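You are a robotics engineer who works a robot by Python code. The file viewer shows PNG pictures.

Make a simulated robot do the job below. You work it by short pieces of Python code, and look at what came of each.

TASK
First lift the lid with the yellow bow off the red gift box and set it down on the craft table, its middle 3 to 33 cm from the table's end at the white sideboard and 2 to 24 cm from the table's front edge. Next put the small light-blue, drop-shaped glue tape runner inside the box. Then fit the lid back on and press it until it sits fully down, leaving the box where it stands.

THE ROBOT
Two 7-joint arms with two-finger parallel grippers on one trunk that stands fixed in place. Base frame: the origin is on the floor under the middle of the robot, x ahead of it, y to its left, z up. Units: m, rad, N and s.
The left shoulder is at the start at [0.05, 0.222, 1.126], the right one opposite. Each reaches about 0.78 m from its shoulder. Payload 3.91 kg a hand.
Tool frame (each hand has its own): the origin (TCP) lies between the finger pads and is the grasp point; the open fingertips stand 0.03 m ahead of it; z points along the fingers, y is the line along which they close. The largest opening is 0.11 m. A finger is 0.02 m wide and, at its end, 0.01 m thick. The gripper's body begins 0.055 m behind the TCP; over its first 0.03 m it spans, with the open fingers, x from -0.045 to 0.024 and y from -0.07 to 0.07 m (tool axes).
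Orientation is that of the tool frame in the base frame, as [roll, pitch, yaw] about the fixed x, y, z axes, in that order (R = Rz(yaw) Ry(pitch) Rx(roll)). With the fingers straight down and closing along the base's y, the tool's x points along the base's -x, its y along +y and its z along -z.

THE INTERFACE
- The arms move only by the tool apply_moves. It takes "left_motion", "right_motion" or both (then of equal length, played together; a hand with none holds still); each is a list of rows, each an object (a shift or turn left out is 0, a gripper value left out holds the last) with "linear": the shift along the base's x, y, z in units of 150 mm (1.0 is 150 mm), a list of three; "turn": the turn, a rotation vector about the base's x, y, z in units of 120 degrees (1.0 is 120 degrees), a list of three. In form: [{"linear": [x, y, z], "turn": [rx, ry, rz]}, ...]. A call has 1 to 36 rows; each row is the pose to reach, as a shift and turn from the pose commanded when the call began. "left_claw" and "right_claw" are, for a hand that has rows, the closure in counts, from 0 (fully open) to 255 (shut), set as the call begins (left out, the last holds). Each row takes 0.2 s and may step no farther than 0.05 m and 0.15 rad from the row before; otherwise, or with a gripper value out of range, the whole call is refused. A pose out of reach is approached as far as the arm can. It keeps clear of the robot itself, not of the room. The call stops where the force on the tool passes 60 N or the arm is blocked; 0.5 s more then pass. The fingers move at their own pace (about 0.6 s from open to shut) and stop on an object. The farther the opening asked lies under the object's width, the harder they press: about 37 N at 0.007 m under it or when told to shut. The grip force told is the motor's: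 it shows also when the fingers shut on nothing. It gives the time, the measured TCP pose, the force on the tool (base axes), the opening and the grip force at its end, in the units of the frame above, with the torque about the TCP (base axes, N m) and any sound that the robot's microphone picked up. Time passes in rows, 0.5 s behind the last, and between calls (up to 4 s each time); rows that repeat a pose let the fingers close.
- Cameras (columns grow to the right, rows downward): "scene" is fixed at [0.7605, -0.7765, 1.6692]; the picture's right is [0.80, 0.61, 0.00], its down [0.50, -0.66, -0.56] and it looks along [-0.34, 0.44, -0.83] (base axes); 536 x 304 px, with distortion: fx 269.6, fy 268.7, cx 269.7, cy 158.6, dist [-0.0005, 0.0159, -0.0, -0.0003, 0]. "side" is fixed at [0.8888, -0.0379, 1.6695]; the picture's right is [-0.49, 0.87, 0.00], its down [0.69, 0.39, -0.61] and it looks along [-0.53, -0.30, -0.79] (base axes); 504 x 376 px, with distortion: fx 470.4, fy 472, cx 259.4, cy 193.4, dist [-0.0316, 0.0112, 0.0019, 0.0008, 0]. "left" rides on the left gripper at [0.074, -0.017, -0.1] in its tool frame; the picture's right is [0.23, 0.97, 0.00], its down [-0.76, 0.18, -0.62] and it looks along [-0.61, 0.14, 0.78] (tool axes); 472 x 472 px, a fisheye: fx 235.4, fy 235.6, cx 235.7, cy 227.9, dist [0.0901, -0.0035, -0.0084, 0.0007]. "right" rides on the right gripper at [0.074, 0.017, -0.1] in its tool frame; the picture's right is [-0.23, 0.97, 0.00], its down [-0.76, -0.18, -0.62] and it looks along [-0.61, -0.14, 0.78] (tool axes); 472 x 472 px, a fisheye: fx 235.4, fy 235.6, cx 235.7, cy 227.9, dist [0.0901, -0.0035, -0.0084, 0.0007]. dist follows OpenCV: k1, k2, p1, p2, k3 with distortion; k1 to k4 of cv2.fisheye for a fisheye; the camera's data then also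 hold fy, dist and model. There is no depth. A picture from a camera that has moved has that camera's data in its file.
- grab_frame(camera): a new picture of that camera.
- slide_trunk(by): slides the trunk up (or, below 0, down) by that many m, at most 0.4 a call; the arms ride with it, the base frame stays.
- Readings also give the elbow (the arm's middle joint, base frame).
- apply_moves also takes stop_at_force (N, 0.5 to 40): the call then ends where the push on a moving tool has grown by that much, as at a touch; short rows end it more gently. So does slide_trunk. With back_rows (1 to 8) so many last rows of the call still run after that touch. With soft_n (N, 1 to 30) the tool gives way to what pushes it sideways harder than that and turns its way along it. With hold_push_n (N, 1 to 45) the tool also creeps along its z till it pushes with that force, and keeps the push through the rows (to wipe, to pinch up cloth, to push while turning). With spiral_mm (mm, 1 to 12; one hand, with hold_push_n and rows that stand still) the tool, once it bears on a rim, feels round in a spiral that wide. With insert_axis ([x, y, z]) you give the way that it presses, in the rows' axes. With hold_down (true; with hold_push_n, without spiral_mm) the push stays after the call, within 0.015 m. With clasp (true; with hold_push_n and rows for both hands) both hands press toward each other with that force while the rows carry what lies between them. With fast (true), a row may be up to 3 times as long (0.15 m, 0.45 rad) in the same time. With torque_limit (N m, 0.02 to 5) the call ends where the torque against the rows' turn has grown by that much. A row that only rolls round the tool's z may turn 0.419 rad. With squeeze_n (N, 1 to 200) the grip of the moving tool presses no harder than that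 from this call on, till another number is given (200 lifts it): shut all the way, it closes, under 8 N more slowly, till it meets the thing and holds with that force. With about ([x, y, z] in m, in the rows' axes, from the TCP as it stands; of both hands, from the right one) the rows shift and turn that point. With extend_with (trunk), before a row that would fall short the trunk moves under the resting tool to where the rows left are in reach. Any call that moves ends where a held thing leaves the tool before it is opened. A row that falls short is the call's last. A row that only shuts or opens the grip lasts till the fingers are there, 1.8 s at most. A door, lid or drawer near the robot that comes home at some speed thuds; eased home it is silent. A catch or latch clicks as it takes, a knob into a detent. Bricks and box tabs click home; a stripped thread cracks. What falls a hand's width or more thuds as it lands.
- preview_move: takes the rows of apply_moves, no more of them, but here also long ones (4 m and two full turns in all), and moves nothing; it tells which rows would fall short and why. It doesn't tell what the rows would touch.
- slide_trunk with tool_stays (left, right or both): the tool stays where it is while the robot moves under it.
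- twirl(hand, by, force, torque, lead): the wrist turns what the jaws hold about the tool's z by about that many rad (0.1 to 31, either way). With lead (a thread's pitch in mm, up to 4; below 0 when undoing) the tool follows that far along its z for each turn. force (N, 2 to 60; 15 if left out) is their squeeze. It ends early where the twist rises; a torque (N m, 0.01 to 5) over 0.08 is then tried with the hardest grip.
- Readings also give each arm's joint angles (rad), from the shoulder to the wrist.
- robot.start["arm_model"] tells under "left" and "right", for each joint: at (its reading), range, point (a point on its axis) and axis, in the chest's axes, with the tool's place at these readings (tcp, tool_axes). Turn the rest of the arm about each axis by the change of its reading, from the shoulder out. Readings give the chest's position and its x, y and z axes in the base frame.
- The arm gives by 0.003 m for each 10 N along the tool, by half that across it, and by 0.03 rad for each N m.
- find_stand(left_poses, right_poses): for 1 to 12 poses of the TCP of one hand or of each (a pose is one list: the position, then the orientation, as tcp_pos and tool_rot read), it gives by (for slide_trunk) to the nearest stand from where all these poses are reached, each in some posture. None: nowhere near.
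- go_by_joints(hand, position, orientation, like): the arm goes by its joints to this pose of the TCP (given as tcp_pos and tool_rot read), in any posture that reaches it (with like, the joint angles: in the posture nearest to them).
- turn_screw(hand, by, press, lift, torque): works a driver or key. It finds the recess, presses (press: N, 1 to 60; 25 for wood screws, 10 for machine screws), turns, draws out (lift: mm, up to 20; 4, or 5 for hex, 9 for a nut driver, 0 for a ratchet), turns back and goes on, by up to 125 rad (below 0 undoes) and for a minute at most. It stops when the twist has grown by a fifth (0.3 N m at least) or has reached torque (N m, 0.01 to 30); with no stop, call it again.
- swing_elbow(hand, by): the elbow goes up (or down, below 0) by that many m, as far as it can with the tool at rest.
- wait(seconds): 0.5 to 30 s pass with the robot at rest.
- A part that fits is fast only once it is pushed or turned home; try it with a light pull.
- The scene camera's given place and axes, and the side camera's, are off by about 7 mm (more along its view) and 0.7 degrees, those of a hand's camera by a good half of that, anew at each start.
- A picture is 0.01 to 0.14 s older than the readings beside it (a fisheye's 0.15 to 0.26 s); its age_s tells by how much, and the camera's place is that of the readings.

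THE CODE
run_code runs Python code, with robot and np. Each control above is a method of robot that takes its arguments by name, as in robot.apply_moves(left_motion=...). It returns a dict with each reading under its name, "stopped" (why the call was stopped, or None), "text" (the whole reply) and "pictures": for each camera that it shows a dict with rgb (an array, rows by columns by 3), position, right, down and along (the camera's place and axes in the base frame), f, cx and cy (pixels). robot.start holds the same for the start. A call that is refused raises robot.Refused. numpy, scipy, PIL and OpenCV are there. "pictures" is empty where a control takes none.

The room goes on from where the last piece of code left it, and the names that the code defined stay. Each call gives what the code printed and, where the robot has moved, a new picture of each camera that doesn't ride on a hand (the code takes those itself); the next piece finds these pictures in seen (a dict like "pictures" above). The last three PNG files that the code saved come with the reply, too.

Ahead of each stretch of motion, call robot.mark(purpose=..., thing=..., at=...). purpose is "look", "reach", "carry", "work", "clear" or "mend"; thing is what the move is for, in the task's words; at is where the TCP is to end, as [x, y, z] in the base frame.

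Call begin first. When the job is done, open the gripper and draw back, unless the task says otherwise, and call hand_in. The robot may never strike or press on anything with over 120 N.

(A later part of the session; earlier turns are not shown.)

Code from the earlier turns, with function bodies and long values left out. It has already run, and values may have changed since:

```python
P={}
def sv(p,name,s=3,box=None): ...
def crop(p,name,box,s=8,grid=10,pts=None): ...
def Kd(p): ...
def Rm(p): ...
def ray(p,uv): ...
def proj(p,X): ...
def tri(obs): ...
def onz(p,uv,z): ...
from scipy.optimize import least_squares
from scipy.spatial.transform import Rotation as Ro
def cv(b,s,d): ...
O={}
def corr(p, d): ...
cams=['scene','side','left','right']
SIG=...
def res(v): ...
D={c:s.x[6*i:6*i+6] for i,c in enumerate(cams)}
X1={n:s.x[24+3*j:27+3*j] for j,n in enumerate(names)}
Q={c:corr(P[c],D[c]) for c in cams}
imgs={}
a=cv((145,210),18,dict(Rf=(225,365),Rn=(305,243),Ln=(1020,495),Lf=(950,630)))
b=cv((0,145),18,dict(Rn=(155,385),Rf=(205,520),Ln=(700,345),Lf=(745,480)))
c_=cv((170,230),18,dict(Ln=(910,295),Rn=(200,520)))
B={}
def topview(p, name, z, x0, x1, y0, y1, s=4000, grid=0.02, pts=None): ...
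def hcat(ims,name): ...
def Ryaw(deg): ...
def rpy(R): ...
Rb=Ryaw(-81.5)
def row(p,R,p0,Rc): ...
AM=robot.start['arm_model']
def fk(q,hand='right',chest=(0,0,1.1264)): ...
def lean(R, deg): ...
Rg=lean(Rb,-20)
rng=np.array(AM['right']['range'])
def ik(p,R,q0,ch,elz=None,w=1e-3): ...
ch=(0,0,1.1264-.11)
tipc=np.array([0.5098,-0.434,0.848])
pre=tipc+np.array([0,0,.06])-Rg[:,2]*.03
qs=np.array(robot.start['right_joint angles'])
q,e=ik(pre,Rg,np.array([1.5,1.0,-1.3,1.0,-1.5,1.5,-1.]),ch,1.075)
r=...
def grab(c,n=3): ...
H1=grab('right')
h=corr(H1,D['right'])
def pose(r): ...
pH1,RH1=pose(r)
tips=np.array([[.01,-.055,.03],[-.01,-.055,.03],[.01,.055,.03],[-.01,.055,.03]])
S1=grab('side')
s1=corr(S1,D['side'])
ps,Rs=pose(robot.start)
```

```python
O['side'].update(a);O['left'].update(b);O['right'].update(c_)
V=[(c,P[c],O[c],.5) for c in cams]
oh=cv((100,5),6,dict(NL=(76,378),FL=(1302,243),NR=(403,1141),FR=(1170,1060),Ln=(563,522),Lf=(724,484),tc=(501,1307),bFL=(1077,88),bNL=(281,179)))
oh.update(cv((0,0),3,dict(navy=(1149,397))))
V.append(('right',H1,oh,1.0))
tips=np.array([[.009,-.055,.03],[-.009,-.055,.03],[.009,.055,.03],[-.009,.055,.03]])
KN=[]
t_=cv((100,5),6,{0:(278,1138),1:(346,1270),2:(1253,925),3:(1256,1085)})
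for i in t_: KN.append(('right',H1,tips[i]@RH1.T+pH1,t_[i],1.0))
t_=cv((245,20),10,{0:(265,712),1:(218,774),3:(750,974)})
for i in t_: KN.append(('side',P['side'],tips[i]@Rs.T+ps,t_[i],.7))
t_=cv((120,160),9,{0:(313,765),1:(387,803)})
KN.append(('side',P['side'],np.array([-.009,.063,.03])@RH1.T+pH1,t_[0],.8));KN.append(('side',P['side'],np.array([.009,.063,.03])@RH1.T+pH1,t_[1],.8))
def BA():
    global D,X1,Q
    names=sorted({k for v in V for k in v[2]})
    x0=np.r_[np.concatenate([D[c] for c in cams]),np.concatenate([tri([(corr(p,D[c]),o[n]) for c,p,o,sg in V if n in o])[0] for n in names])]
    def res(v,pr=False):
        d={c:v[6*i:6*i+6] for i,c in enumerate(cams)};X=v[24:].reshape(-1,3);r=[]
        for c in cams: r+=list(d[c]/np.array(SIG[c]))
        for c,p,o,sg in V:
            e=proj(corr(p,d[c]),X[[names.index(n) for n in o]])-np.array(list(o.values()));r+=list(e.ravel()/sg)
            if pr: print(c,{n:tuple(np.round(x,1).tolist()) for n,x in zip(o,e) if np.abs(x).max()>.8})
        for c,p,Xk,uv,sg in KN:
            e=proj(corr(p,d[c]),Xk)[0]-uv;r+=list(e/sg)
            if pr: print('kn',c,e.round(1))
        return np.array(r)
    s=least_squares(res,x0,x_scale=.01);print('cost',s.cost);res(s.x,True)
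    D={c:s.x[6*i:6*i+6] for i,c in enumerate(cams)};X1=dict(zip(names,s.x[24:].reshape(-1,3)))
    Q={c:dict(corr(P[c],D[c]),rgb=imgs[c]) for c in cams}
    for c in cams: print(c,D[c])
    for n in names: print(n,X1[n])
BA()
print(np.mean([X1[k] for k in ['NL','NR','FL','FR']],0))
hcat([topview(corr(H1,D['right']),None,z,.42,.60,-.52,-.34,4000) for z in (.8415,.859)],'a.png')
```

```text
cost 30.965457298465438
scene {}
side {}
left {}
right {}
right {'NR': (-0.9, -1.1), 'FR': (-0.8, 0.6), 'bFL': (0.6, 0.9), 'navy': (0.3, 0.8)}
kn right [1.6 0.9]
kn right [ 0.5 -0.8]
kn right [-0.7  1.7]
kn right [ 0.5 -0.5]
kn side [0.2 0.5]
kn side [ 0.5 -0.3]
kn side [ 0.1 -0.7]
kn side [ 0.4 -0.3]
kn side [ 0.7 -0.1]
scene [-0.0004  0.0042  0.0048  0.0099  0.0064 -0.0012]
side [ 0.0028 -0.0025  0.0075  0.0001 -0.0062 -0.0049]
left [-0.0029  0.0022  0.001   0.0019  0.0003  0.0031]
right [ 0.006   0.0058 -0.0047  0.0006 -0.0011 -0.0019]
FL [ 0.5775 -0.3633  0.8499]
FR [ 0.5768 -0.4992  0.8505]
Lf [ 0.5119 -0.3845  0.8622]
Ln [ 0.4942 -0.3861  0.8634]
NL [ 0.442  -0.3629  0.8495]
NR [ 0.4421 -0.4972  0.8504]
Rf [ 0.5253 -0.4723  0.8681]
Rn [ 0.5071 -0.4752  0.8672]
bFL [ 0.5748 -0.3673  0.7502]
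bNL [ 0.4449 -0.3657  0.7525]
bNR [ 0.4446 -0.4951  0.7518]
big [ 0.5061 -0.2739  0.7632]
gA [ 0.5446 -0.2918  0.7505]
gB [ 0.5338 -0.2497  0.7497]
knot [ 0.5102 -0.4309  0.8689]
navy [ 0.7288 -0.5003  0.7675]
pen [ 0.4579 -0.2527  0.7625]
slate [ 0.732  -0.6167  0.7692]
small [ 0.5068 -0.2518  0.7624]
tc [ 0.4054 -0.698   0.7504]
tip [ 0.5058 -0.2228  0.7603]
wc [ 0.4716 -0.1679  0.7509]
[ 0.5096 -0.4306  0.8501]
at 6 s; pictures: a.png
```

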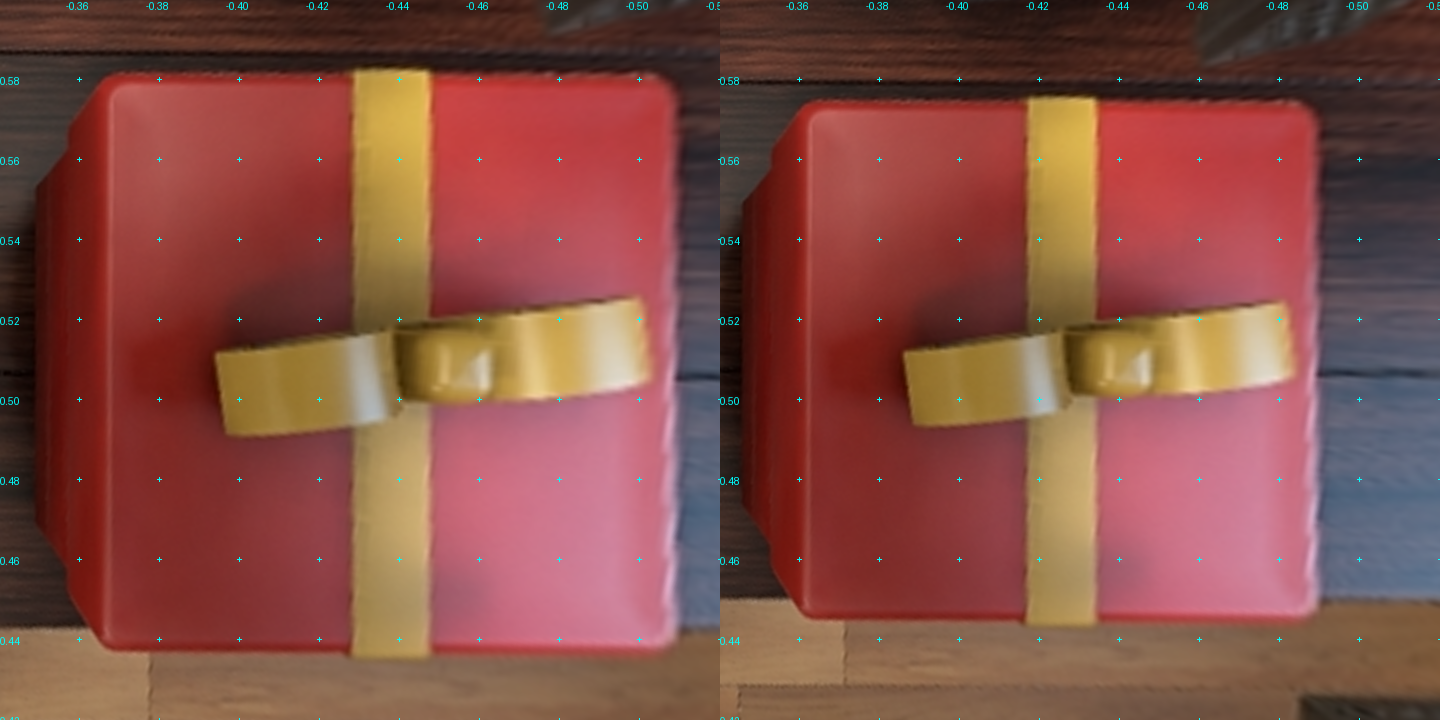

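```python
last=r
def cnt(w): return int(round(255*(1-w/.11)))
def show(r):
    print('stop:',r['stopped'],'| t',r['t']);
    print('\n'.join(l for l in r['text'].split('\n') if not l.startswith(('left_','t:','chest','trunk'))))
def act(rows,**kw):
    global last
    last=robot.apply_moves(right_motion=rows,**kw);show(last);return last
def line(p,R,n,ease=True,p0=None,Rc=None):
    a,b=pose(last);p0=a if p0 is None else p0;Rc=b if Rc is None else Rc
    rv=Ro.from_matrix(R@Rc.T).as_rotvec();out=[]
    for i in range(1,n+1):
        t=i/n;s=(1-np.cos(np.pi*t))/2 if ease else t
        out.append({'linear':list((np.array(p)-p0)*s/.15),'turn':list(rv*s/np.radians(120))})
    return out
def shift(d,n,ease=False): return [{'linear':list(np.array(d)*((1-np.cos(np.pi*i/n))/2 if ease else i/n)/.15)} for i in range(1,n+1)]
G=np.array([0.5099,-0.4333,0.8562])-Rg[:,2]*.03
robot.mark(purpose='reach',thing='lid with the yellow bow',at=list(G))
r=act(line(G,Rg,10),right_claw=cnt(.04),stop_at_force=5)
H2=grab('right');crop(H2,'a.png',(0,0,472,330),3,20)
print(G)
```

```text
stop: None | t 8.6
right_tcp_pos: [0.5092, -0.4214, 0.8843]
right_tool_rot: [-3.14, 0.351, 1.713]
right_wrist_force: [0.2, -0.6, -0.1]
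right_wrist_torque: [0.01, 0.03, 0.0]
right_grip_width: 0.0399
right_gripper_force: 0.1
right_joint angles: [1.789, 0.974, -1.744, 1.407, -1.791, 1.695, -1.316]
right_elbow: [0.2305, -0.4556, 1.0519]
right joints allow a turn about the tool's z of: [4.363, -1.571]
[ 0.5084 -0.4232  0.8844]
at 9 s; pictures: scene, side, a.png
```

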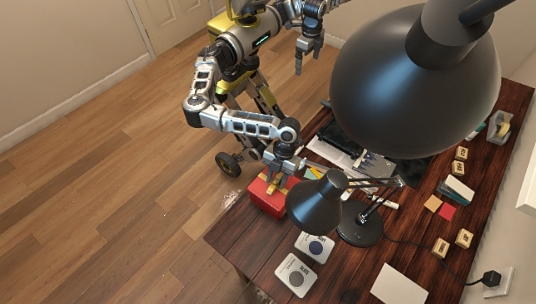

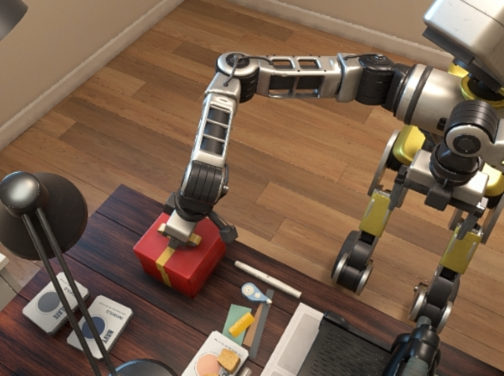

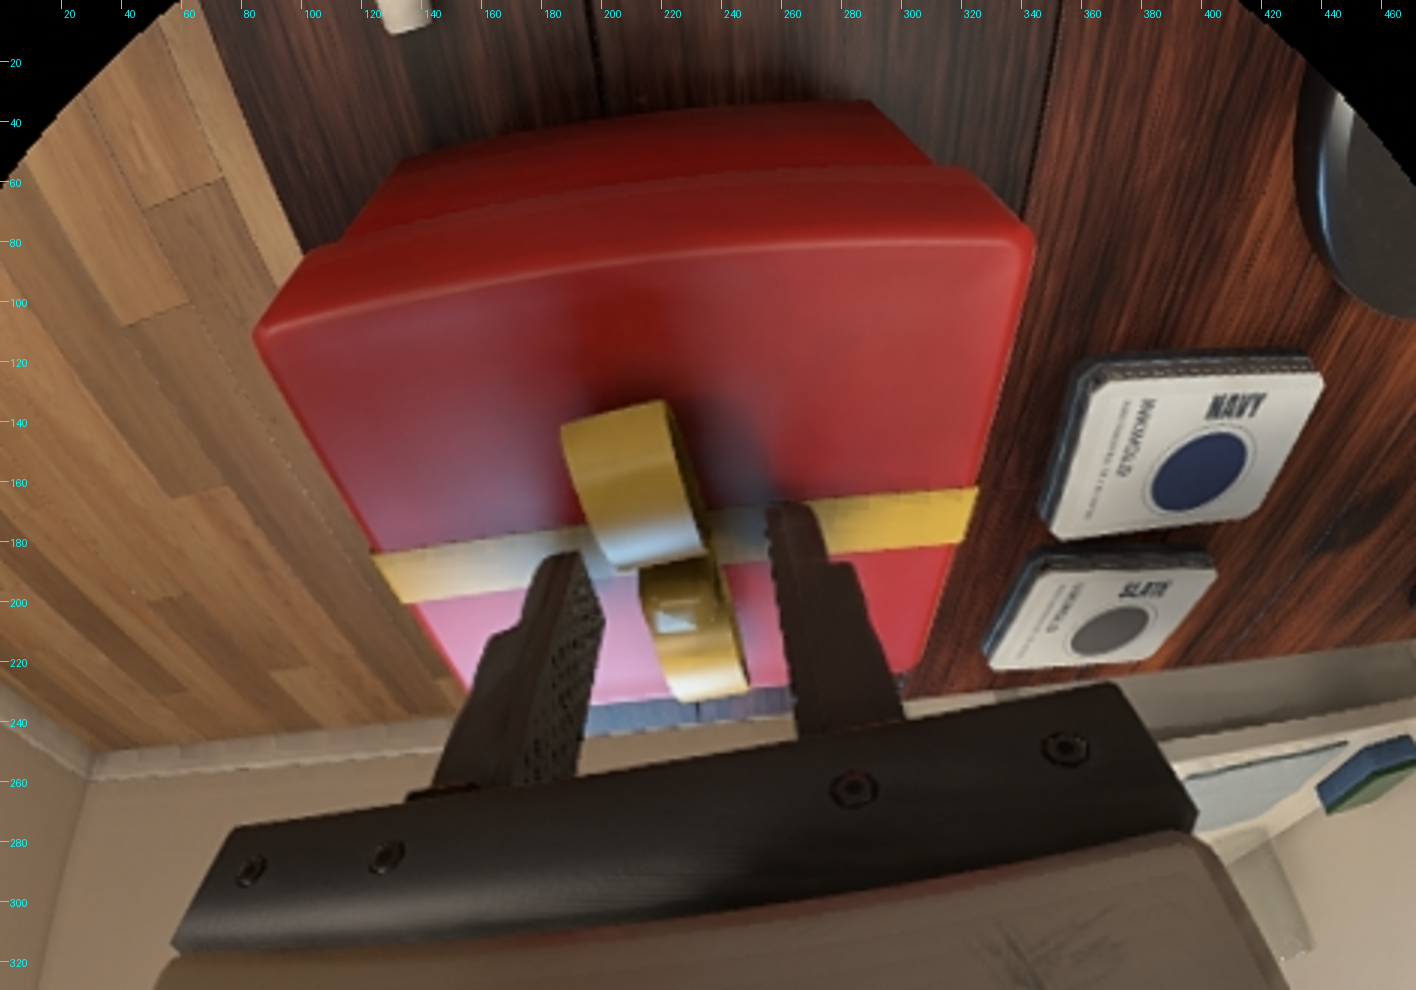

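```python
pH2,RH2=pose(last)
oh=cv((0,0),3,dict(NL=(253,331),FL=(1035,233),Ln=(561,426),Lf=(665,401),bFL=(871,100),bNL=(402,160),navy=(1199,472),slate=(1110,631)))
V.append(('right',H2,oh,1.0))
for X,uv in [((.009,-.02,.03),(579,551)),((-.009,-.02,.03),(606,620)),((.009,.02,.03),(767,506))]:
    KN.append(('right',H2,np.array(X)@RH2.T+pH2,cv((0,0),3,{0:uv})[0],1.0))
BA();print(np.mean([X1[k] for k in ['NL','NR','FL','FR']],0), pH2+RH2[:,2]*.03)
```

```text
cost 44.323128793855304
scene {}
side {}
left {}
right {}
right {'FL': (-1.2, -0.1), 'NR': (-0.9, -0.9), 'FR': (-1.0, 0.6), 'bFL': (-0.3, 1.1)}
right {'NL': (-0.8, -0.7), 'FL': (1.2, -0.5), 'bFL': (1.1, -0.0), 'navy': (0.9, 0.2)}
kn right [1.4 1.7]
kn right [0.4 0. ]
kn right [-1.   2.4]
kn right [0.3 0.2]
kn side [0.3 0.4]
kn side [ 0.5 -0.4]
kn side [ 0.1 -0.8]
kn side [ 0.5 -0.5]
kn side [ 0.8 -0.3]
kn right [ 1.4 -1.4]
kn right [ 0.8 -1.9]
kn right [-1.   0.5]
scene [-0.0007  0.0048  0.0036  0.0099  0.0063 -0.0024]
side [ 0.0026 -0.0024  0.0072  0.0003 -0.0062 -0.0049]
left [-0.0033  0.0026  0.0017  0.001   0.0003  0.0018]
right [ 0.0062  0.0052 -0.0047  0.0013 -0.0002 -0.0031]
FL [ 0.5774 -0.3639  0.8484]
FR [ 0.577  -0.4997  0.8495]
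Lf [ 0.5122 -0.3846  0.8618]
Ln [ 0.4944 -0.3863  0.8626]
NL [ 0.4423 -0.3633  0.8485]
NR [ 0.4421 -0.4976  0.8495]
Rf [ 0.5254 -0.4727  0.8671]
Rn [ 0.5071 -0.4756  0.8664]
bFL [ 0.5746 -0.3676  0.7487]
bNL [ 0.4453 -0.3664  0.751 ]
bNR [ 0.4446 -0.4956  0.7507]
big [ 0.5063 -0.2741  0.7625]
gA [ 0.5447 -0.292   0.7497]
gB [ 0.5339 -0.2499  0.749 ]
knot [ 0.5102 -0.4313  0.8679]
navy [ 0.729  -0.5012  0.7657]
pen [ 0.458  -0.2528  0.7619]
slate [ 0.732  -0.618   0.7667]
small [ 0.5069 -0.2519  0.7618]
tc [ 0.4051 -0.6989  0.7492]
tip [ 0.506  -0.223   0.7597]
wc [ 0.4717 -0.168   0.7502]
[ 0.5097 -0.4311  0.849 ] [ 0.5106 -0.4316  0.8561]
at 9 s; pictures: none, as the robot has not moved
```

```python
r=act([{}]*4,right_claw=255,squeeze_n=35)
pG,RG=pose(last);H3=grab('right')
robot.mark(purpose='work',thing='lid with the yellow bow',at=list(pG+[0,0,.06]))
r=act(shift([0,0,.015],5),stop_at_force=12)
H4=grab('right');S4=grab('side')
crop(H3,'a.png',(60,0,380,260),3,20);crop(H4,'b.png',(60,0,380,260),3,20)
crop(S4,'c.png',(120,160,260,310),7,10,pts=proj(Q['side'],[X1['bFL'],X1['bNL'],X1['FL'],X1['FR']]))
```

```text
stop: None | t 9.7
right_tcp_pos: [0.5091, -0.4214, 0.8843]
right_tool_rot: [3.14, 0.347, 1.713]
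right_wrist_force: [0.7, 0.7, 1.1]
right_mean force: [0.18, 0.11, -0.01]
right_wrist_torque: [0.04, 0.03, -0.03]
right_grip_width: 0.0162
right_gripper_force: 37.1
right_joint angles: [1.789, 0.977, -1.742, 1.408, -1.789, 1.691, -1.314]
right_elbow: [0.2282, -0.4552, 1.0508]
right joints allow a turn about the tool's z of: [4.363, -1.571]
stop: None | t 11.0
right_tcp_pos: [0.51, -0.4212, 0.8997]
right_tool_rot: [3.137, 0.347, 1.713]
right_wrist_force: [-0.2, -0.5, -0.9]
right_wrist_torque: [0.0, 0.02, 0.01]
right_grip_width: 0.0162
right_gripper_force: 36.9
right_joint angles: [1.812, 0.97, -1.73, 1.396, -1.784, 1.719, -1.332]
right_elbow: [0.228, -0.4577, 1.0559]
right joints allow a turn about the tool's z of: [4.363, -1.571]
at 11 s; pictures: scene, side, a.png, b.png, c.png
```

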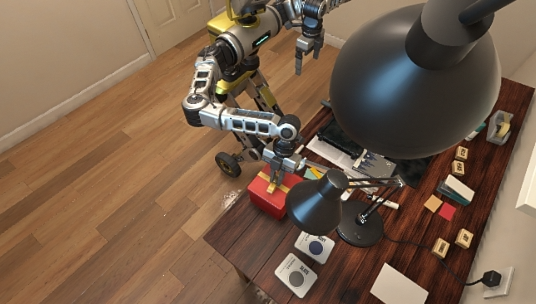

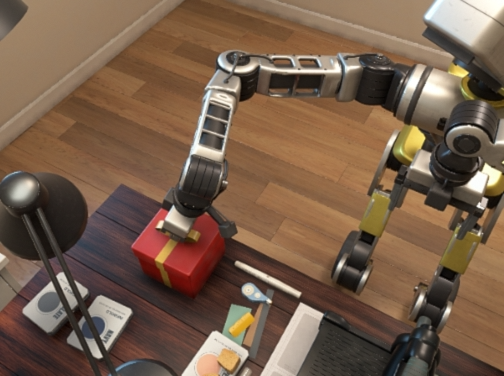

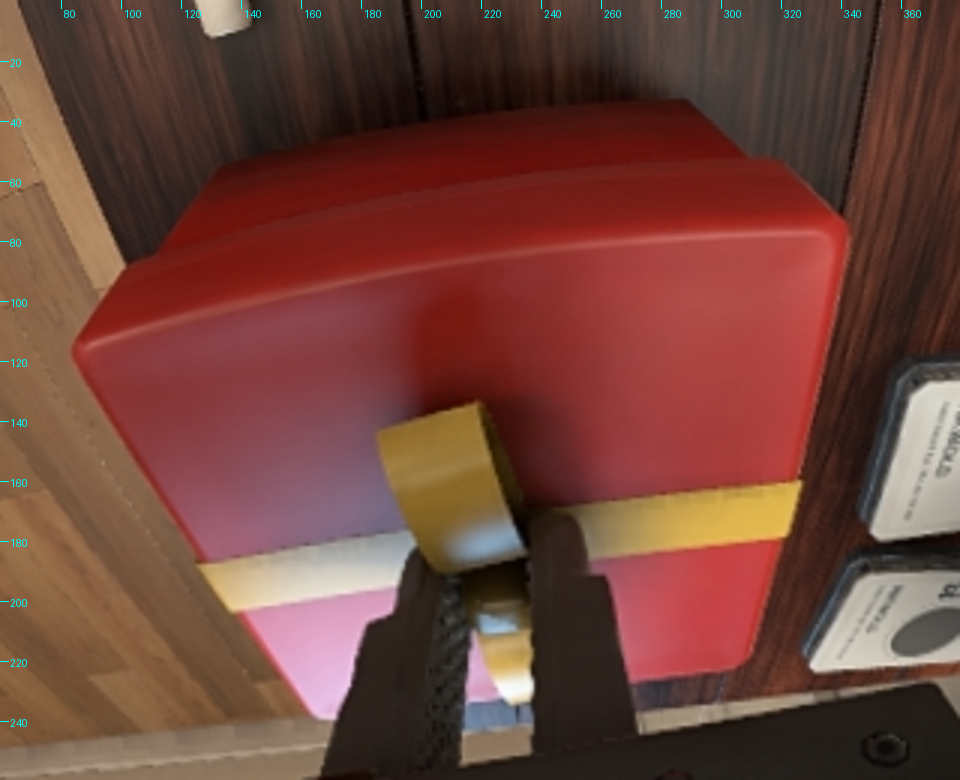

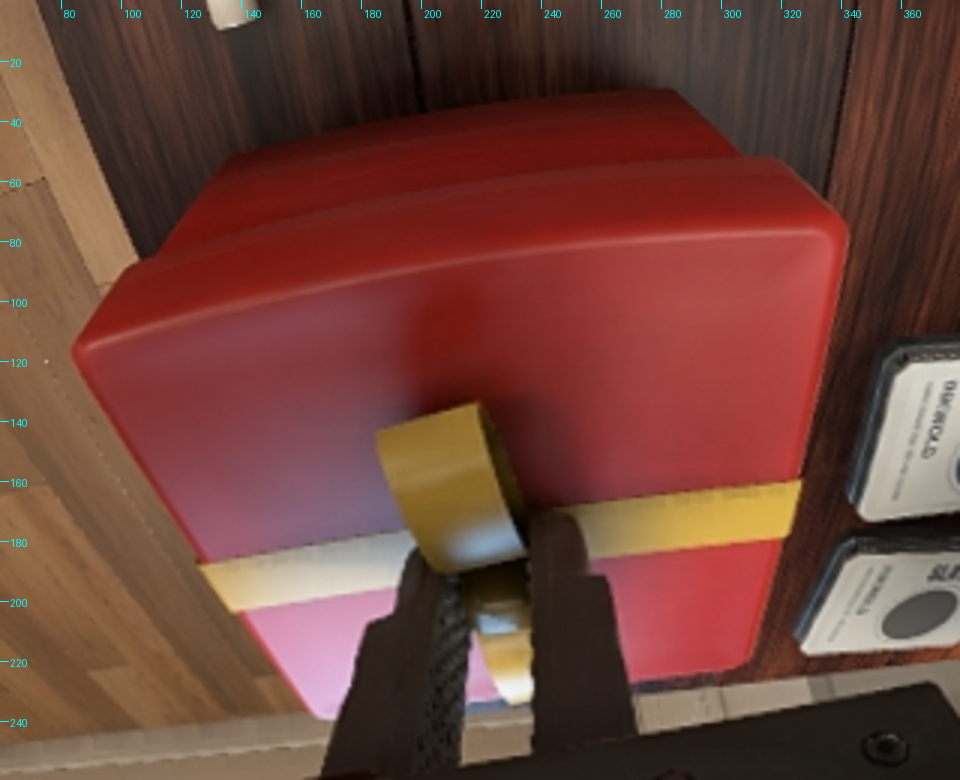

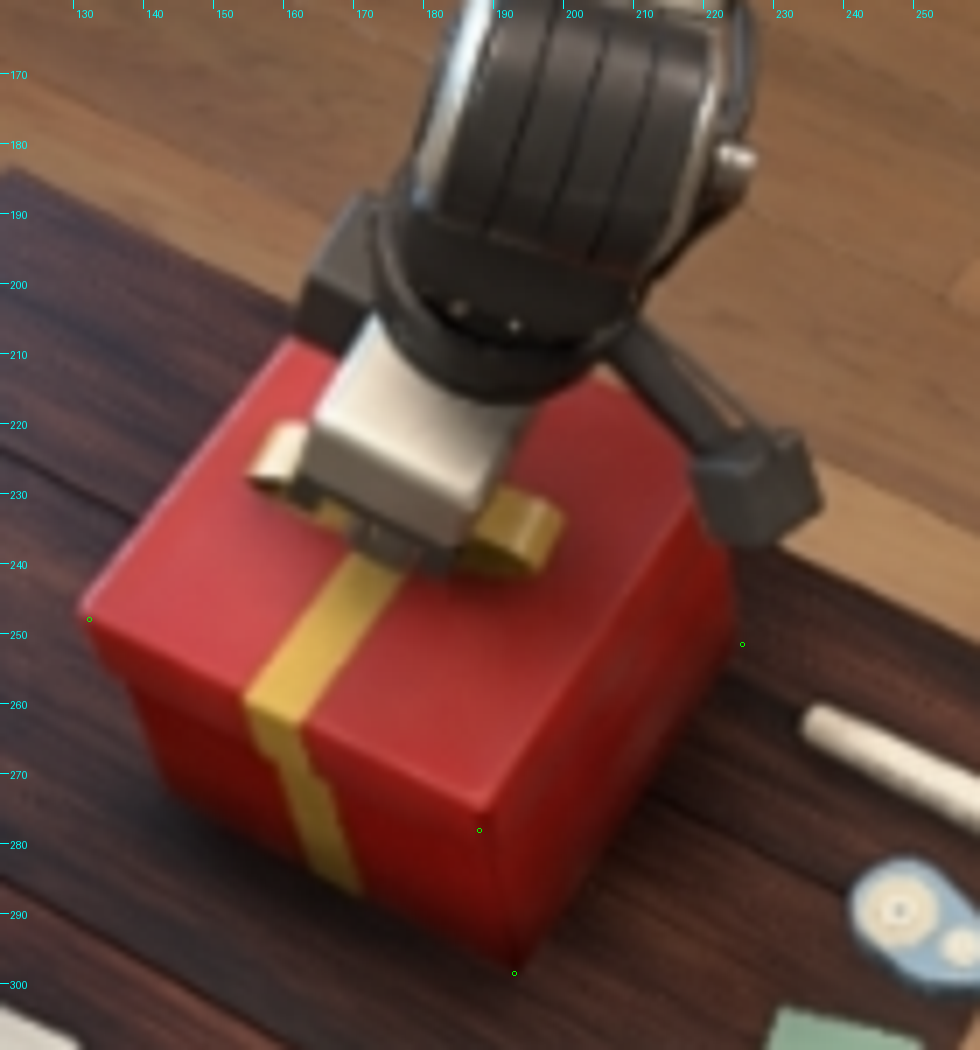

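```python
def ony(p,uv,y):
    o,d=ray(p,uv);return o+d*(y-o[1])/d[1]
def onx(p,uv,x):
    o,d=ray(p,uv);return o+d*(x-o[0])/d[0]
h2=corr(H2,D['right'])
for uv in cv((0,0),3,{0:(965,168),1:(308,252)}).values(): print(ony(h2,uv,-.3636))
print(onx(Q['left'],cv((0,95),8,{0:(240,281)})[0],.442))
hcat([topview(corr(H2,D['right']),None,.849,.42,.60,-.52,-.34,4000),topview(corr(H3,D['right']),None,.849,.42,.60,-.52,-.34,4000)],'a.png')
hcat([topview(corr(H,D['right']),None,.75,.42,.60,-.42,-.32,4000) for H in (H2,H3,H4)],'b.png')
from scipy.interpolate import CubicSpline
from scipy.spatial.transform import Slerp
def path(wps,n,R1=None,rad=.03,rot=(0,1)):
    # polyline with rounded corners, eased timing
    p0,Rc=pose(last);W=[p0]+[np.array(w,float) for w in wps];pts=[W[0]]
    for i in range(1,len(W)-1):
        a,b,c=W[i-1],W[i],W[i+1];ra=rad[i-1] if hasattr(rad,'__len__') else rad
        la,lc=np.linalg.norm(a-b),np.linalg.norm(c-b)
        A=b+(a-b)/la*min(ra,la*(.95 if i==1 else .5));C=b+(c-b)/lc*min(ra,lc*(.95 if i==len(W)-2 else .5))
        pts+=[(1-t)**2*A+2*t*(1-t)*b+t*t*C for t in np.linspace(0,1,15)]
    pts.append(W[-1]);pts=np.array(pts);L=np.r_[0,np.cumsum(np.linalg.norm(np.diff(pts,axis=0),axis=1))]
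    v=np.minimum(1,np.minimum(np.arange(1,n+1),np.arange(n,0,-1))/3.5);s=np.cumsum(v)/v.sum()
    rv=np.zeros(3) if R1 is None else Ro.from_matrix(R1@Rc.T).as_rotvec()
    rows=[]
    for si in s:
        p=np.array([np.interp(si*L[-1],L,pts[:,k]) for k in range(3)]);u=np.clip((si-rot[0])/(rot[1]-rot[0]),0,1)
        rows.append({'linear':list((p-p0)/.15),'turn':list(rv*u/np.radians(120))})
    return rows
p,_=pose(last)
dP=np.array([0.497-0.5097,-0.600+0.4311,0])
rows=path([[p[0],p[1],pG[2]+.062],pG+dP+[0,0,.062],pG+dP+[0,0,-.052]],20,rad=[.022,.03])
print(np.array([r_['linear'] for r_ in rows])*.15+p)
print(robot.preview_move(right_motion=rows+[{'linear':list((pG+dP+[0,0,-.075]-p)/.15)}])['text'])
```

```text
[ 0.5748 -0.3636  0.8184]
[ 0.4428 -0.3636  0.8177]
[ 0.442  -0.4412  0.8138]
[[ 0.51   -0.4212  0.9048]
 [ 0.51   -0.4212  0.915 ]
 [ 0.51   -0.4217  0.9302]
 [ 0.5092 -0.4315  0.9441]
 [ 0.5078 -0.449   0.9463]
 [ 0.5063 -0.4668  0.9463]
 [ 0.5049 -0.4845  0.9463]
 [ 0.5035 -0.5023  0.9463]
 [ 0.502  -0.5201  0.9463]
 [ 0.5006 -0.5378  0.9463]
 [ 0.4992 -0.5556  0.9463]
 [ 0.4978 -0.5732  0.9445]
 [ 0.4967 -0.5866  0.9336]
 [ 0.4964 -0.5903  0.9163]
 [ 0.4964 -0.5903  0.8985]
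 [ 0.4964 -0.5903  0.8807]
 [ 0.4964 -0.5903  0.8629]
 [ 0.4964 -0.5903  0.8476]
 [ 0.4964 -0.5903  0.8374]
 [ 0.4964 -0.5903  0.8323]]
every row is in reach
at 11 s; pictures: scene, side, a.png, b.png
```

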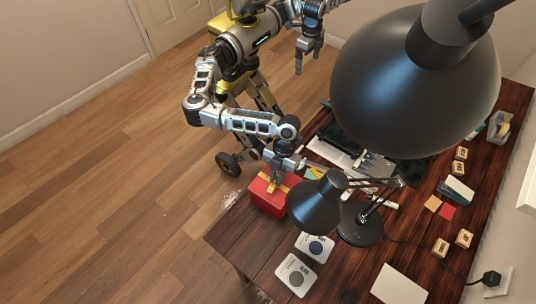

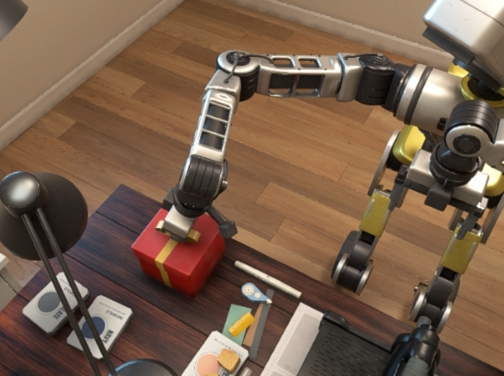

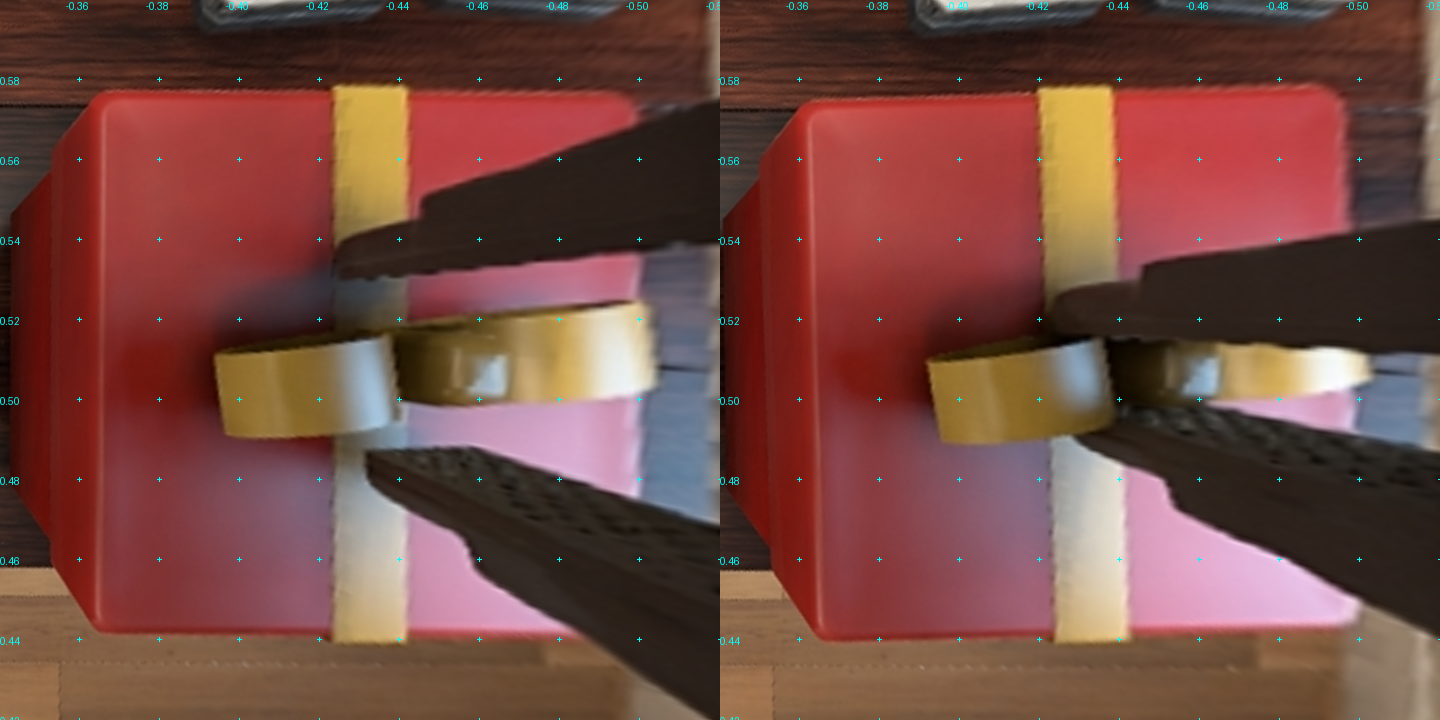

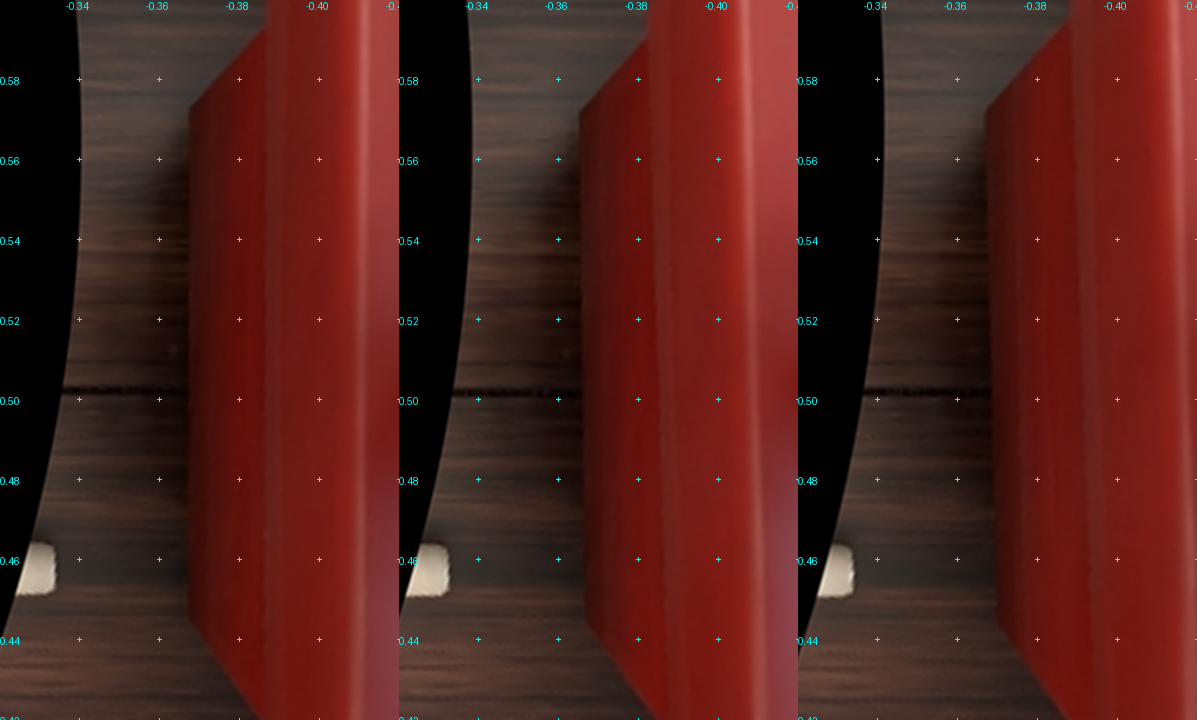

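```python
robot.mark(purpose='carry',thing='lid with the yellow bow',at=list(pG+dP+[0,0,-.067]))
r=act(rows)
if not r['stopped']:
    r=act(shift([0,0,-.021],9),stop_at_force=3)
H5=grab('right');crop(H5,'a.png',(0,0,472,330),3,20)
S5=grab('side');crop(S5,'b.png',(70,150,290,330),6,10)
```

```text
stop: None | t 15.3
right_tcp_pos: [0.4957, -0.5913, 0.831]
right_tool_rot: [3.141, 0.348, 1.713]
right_wrist_force: [0.2, -1.1, -0.9]
right_wrist_torque: [-0.01, 0.03, 0.01]
right_grip_width: 0.0161
right_gripper_force: 36.5
right_joint angles: [1.679, 1.1, -1.784, 1.007, -1.808, 1.419, -1.775]
right_elbow: [0.2021, -0.4788, 1.0282]
right joints allow a turn about the tool's z of: [4.712, -1.222]
stop: stopped in row 9 (right hand): the force on the tool changed by as much as was asked; the commanded pose now lies on the row's line, as far along as the tool got | t 17.7
right_tcp_pos: [0.4956, -0.5925, 0.8132]
right_tool_rot: [3.141, 0.348, 1.715]
right_wrist_force: [-0.6, -0.5, 0.7]
right_wrist_torque: [-0.05, 0.02, 0.03]
right_grip_width: 0.0161
right_gripper_force: 37.3
right_joint angles: [1.639, 1.1, -1.785, 1.007, -1.805, 1.379, -1.763]
right_elbow: [0.2053, -0.4768, 1.0227]
right joints allow a turn about the tool's z of: [4.712, -1.222]
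stopped in row 9 (right hand): the force on the tool changed by as much as was asked; the commanded pose now lies on the row's line, as far along as the tool got
at 18 s; pictures: scene, side, a.png, b.png
```

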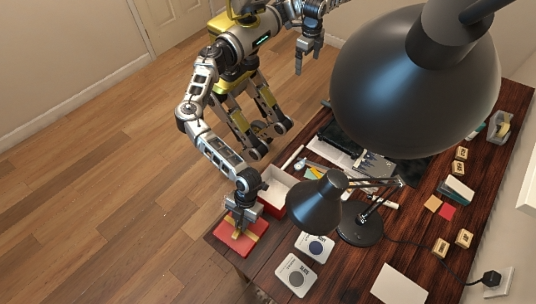

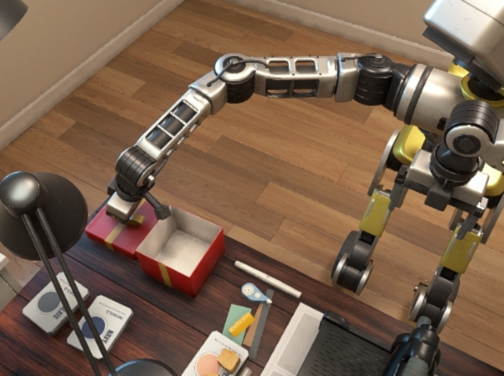

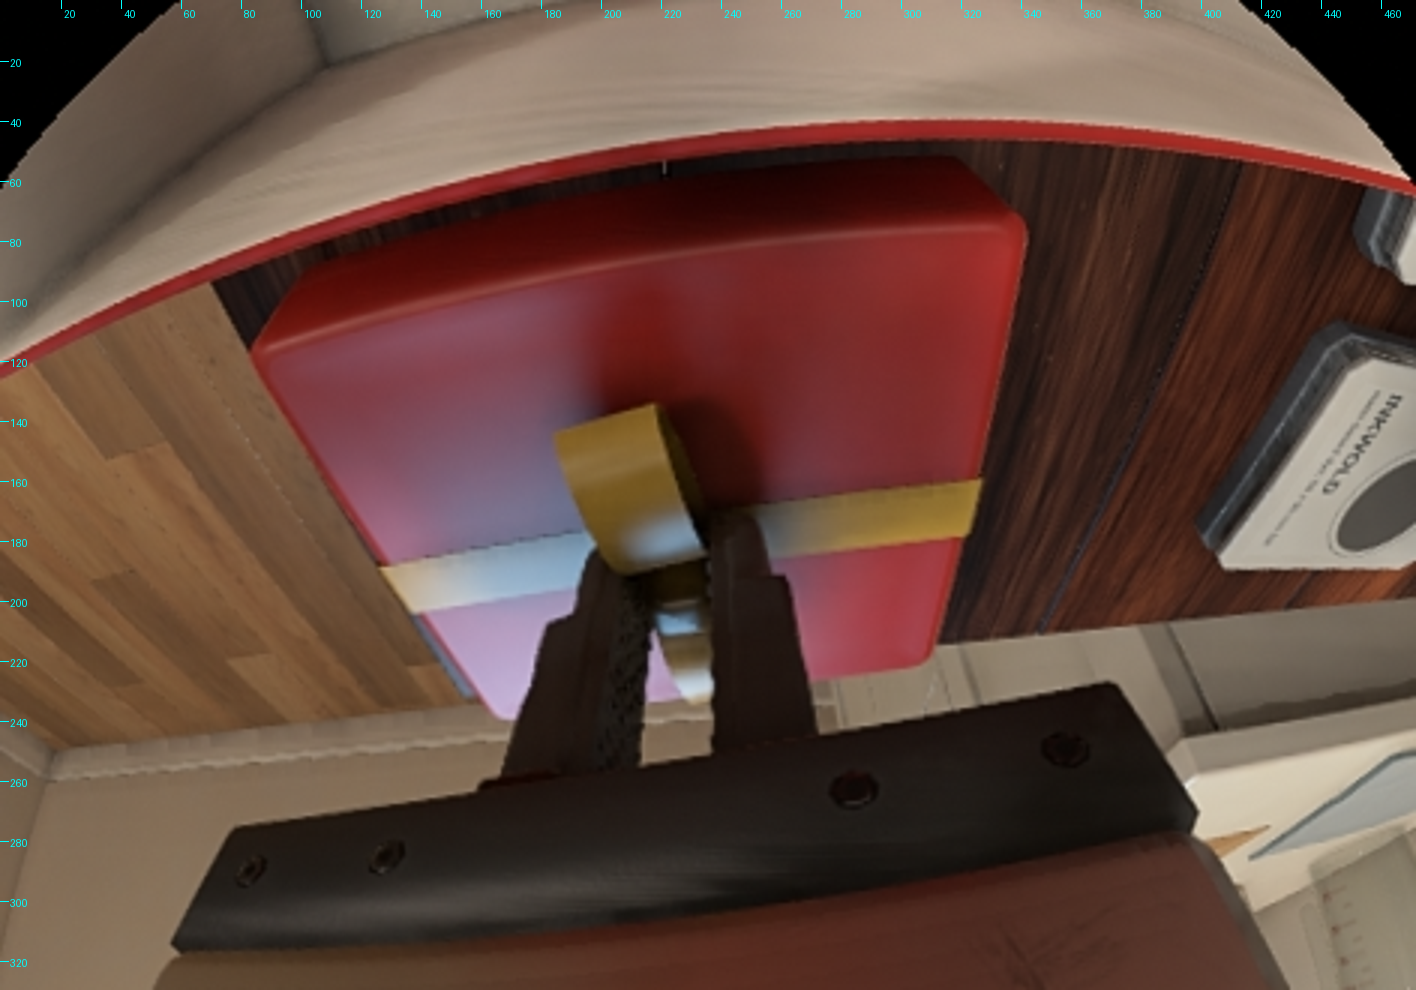

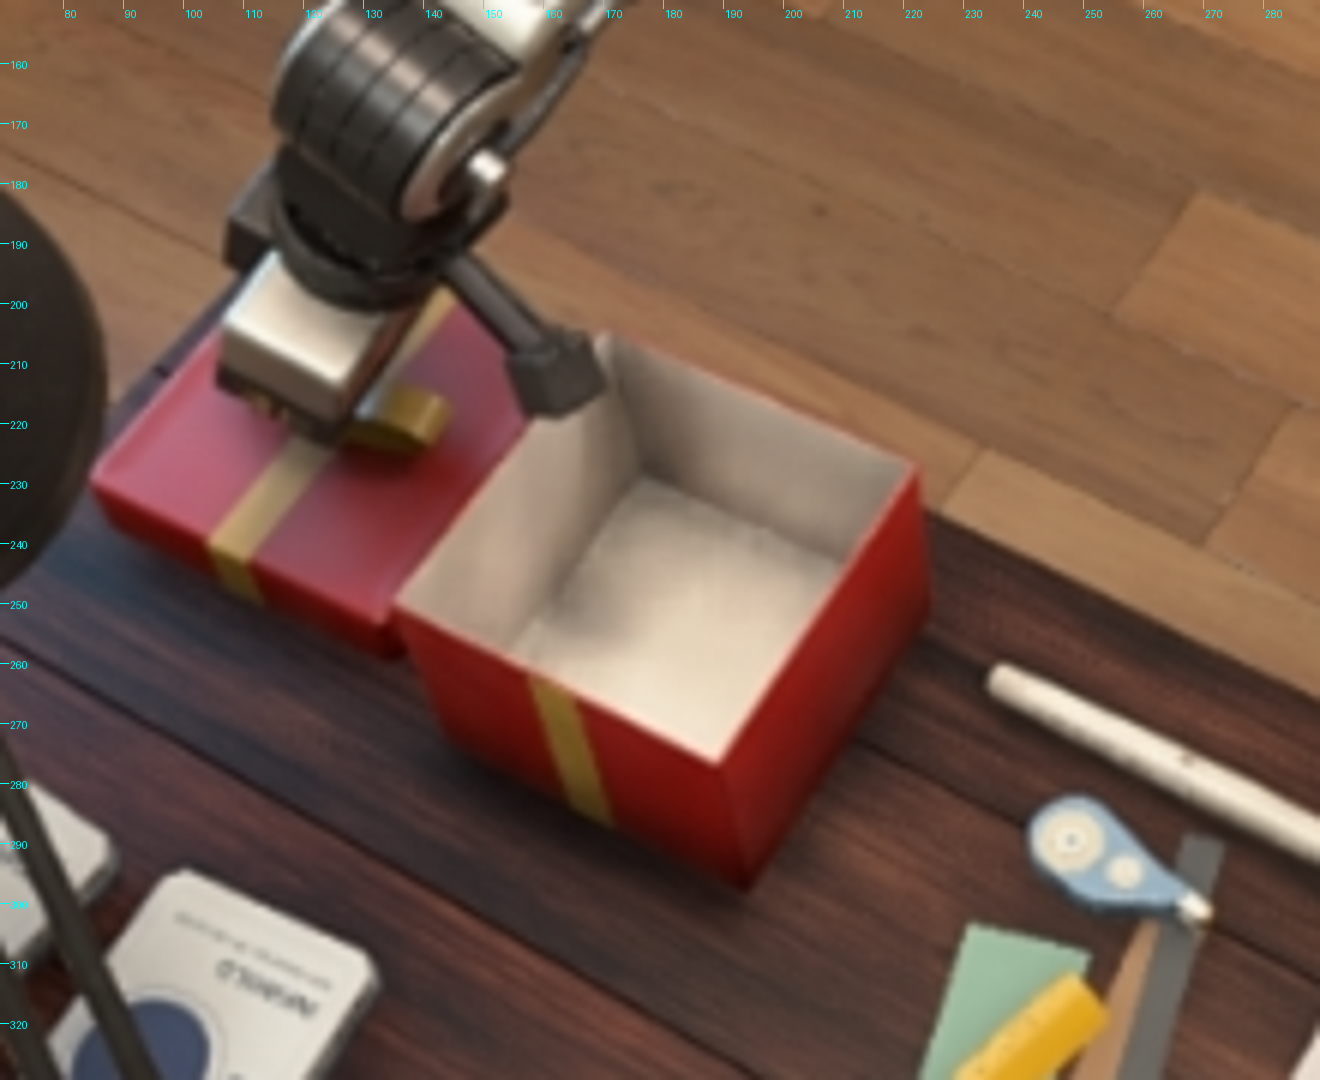

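```python
pL,RL=pose(last)
def intool(cam,uv,p,R,zt):
    o,d=ray(cam,uv);o=R.T@(o-p);d=R.T@d;return o+d*(zt-o[2])/d[2]
h1=corr(H1,D['right'])
for uv in cv((0,0),3,{0:(233,826),1:(1115,682)}).values(): print('rail',intool(h1,uv,pH1,RH1,-.055))
for uv in cv((245,20),10,{0:(770,640),1:(345,565),2:(490,620),3:(550,570),4:(272,465)}).values(): print('side',intool(Q['side'],uv,ps,Rs,-.055))
s5=corr(S5,D['side'])
rim={k:onz(s5,uv,.847) for k,uv in cv((70,150),6,dict(NR=(603,332),NL=(920,467),FL=(720,768),FR=(392,603))).items()}
print(rim,np.mean(list(rim.values()),0))
L5=grab('left');C5=grab('scene')
hcat([topview(c,None,.847,.42,.60,-.52,-.34,3000) for c in (s5,corr(L5,D['left']),corr(H5,D['right']))],'a.png')
hcat([topview(c,None,.762,.44,.57,-.32,-.20,6000,.01) for c in (s5,corr(L5,D['left']))],'b.png')
```

```text
rail [ 0.0243 -0.0527 -0.055 ]
rail [ 0.0237  0.055  -0.055 ]
side [-0.0228  0.0552 -0.055 ]
side [-0.0402 -0.016  -0.055 ]
side [-0.0411  0.012  -0.055 ]
side [-0.0244  0.015  -0.055 ]
side [-0.0223 -0.0396 -0.055 ]
{'NR': array([ 0.4509, -0.4977,  0.847 ]), 'NL': array([ 0.4445, -0.3675,  0.847 ]), 'FL': array([ 0.5743, -0.3628,  0.847 ]), 'FR': array([ 0.5773, -0.4938,  0.847 ])} [ 0.5117 -0.4305  0.847 ]
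at 18 s; pictures: a.png, b.png
```

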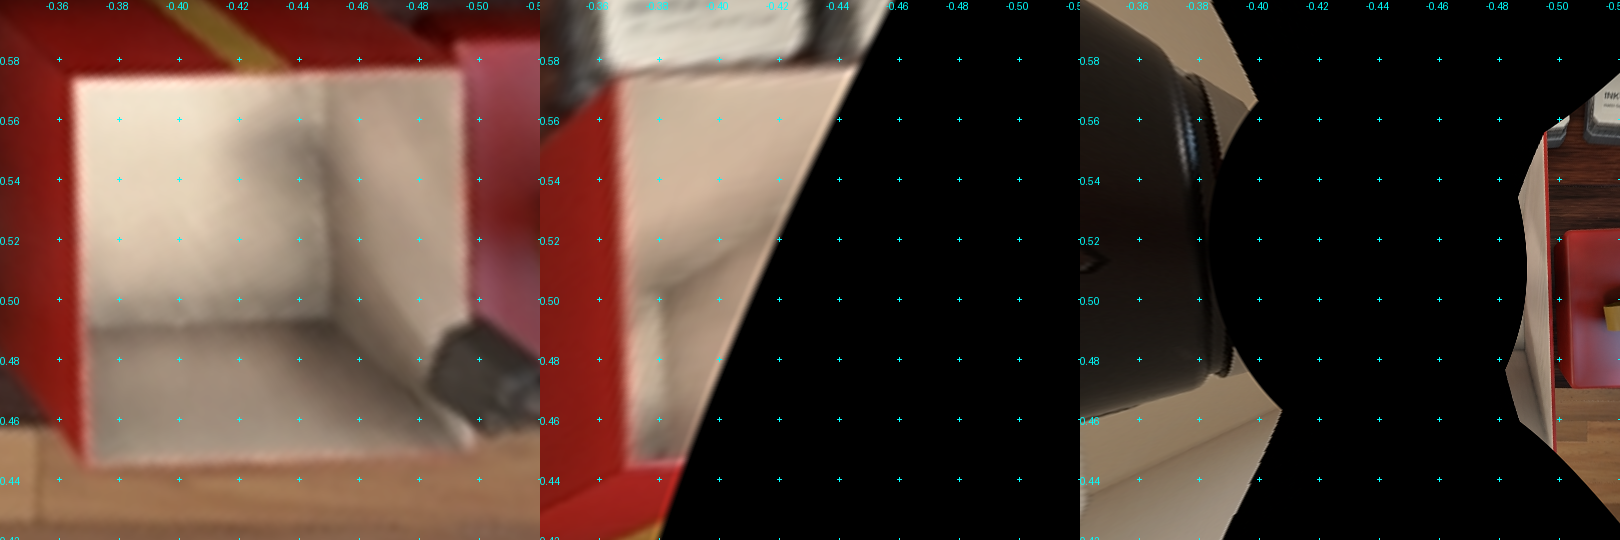

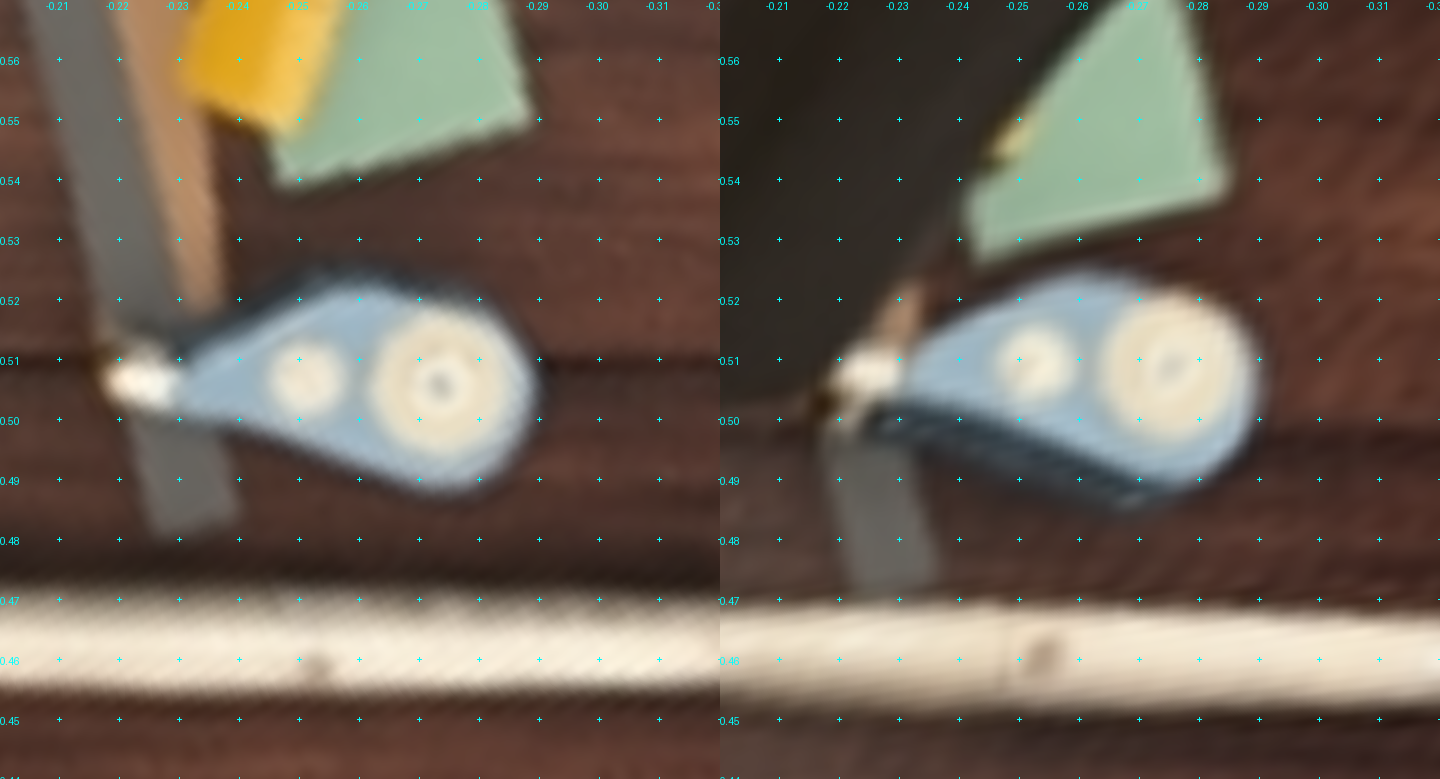

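```python
Rr=Ryaw(-105)
rows=path([[pL[0],pL[1],.92],[.5065,-.268,.92],[.5065,-.268,.815]],22,Rr,rad=[.06,.055],rot=(.12,.85))
pv=robot.preview_move(right_motion=rows+[row([.5065,-.268,.78],Rr,pL,RL),row([.5065,-.268,.91],Rr,pL,RL),row([.511,-.431,.91],Ryaw(-88.4),pL,RL),row([.511,-.431,.78],Ryaw(-88.4),pL,RL)])['text'];print(pv)
if pv.startswith('every'):
    robot.mark(purpose='clear',thing='lid with the yellow bow',at=list(pL))
    r=act([{}]*2,right_claw=cnt(.042))
    H6=grab('right',2);pH6,RH6=pose(last)
    robot.mark(purpose='reach',thing='glue tape runner',at=[.5065,-.268,.782])
    r=act(rows)
    H7=grab('right');h7=corr(H7,D['right']);crop(H7,'a.png',(0,0,472,330),3,20,pts=proj(h7,[X1[k] for k in ['big','small','pen','gA','gB','tip']]))
    topview(h7,'b.png',.762,.44,.57,-.32,-.20,6000,.01)
```

```text
every row is in reach
stop: None | t 18.5
right_tcp_pos: [0.4951, -0.5929, 0.8131]
right_tool_rot: [3.14, 0.349, 1.711]
right_wrist_force: [0.4, 0.2, -0.3]
right_mean force: [0.03, 0.44, -0.16]
right_wrist_torque: [-0.02, 0.0, 0.06]
right_grip_width: 0.0419
right_gripper_force: 0.1
right_joint angles: [1.639, 1.101, -1.785, 1.009, -1.806, 1.379, -1.763]
right_elbow: [0.2003, -0.4777, 1.0226]
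right joints allow a turn about the tool's z of: [4.712, -1.222]
stop: None | t 23.3
right_tcp_pos: [0.5065, -0.2667, 0.8171]
right_tool_rot: [3.14, 0.001, 1.313]
right_wrist_force: [1.2, -0.3, 0.8]
right_wrist_torque: [-0.02, 0.02, 0.0]
right_grip_width: 0.0419
right_gripper_force: 0.0
right_joint angles: [1.611, 0.819, -1.665, 1.478, -1.539, 1.51, -0.656]
right_elbow: [0.2684, -0.4252, 1.0244]
right joints allow a turn about the tool's z of: [3.665, -2.269]
at 23 s; pictures: scene, side, a.png, b.png
```

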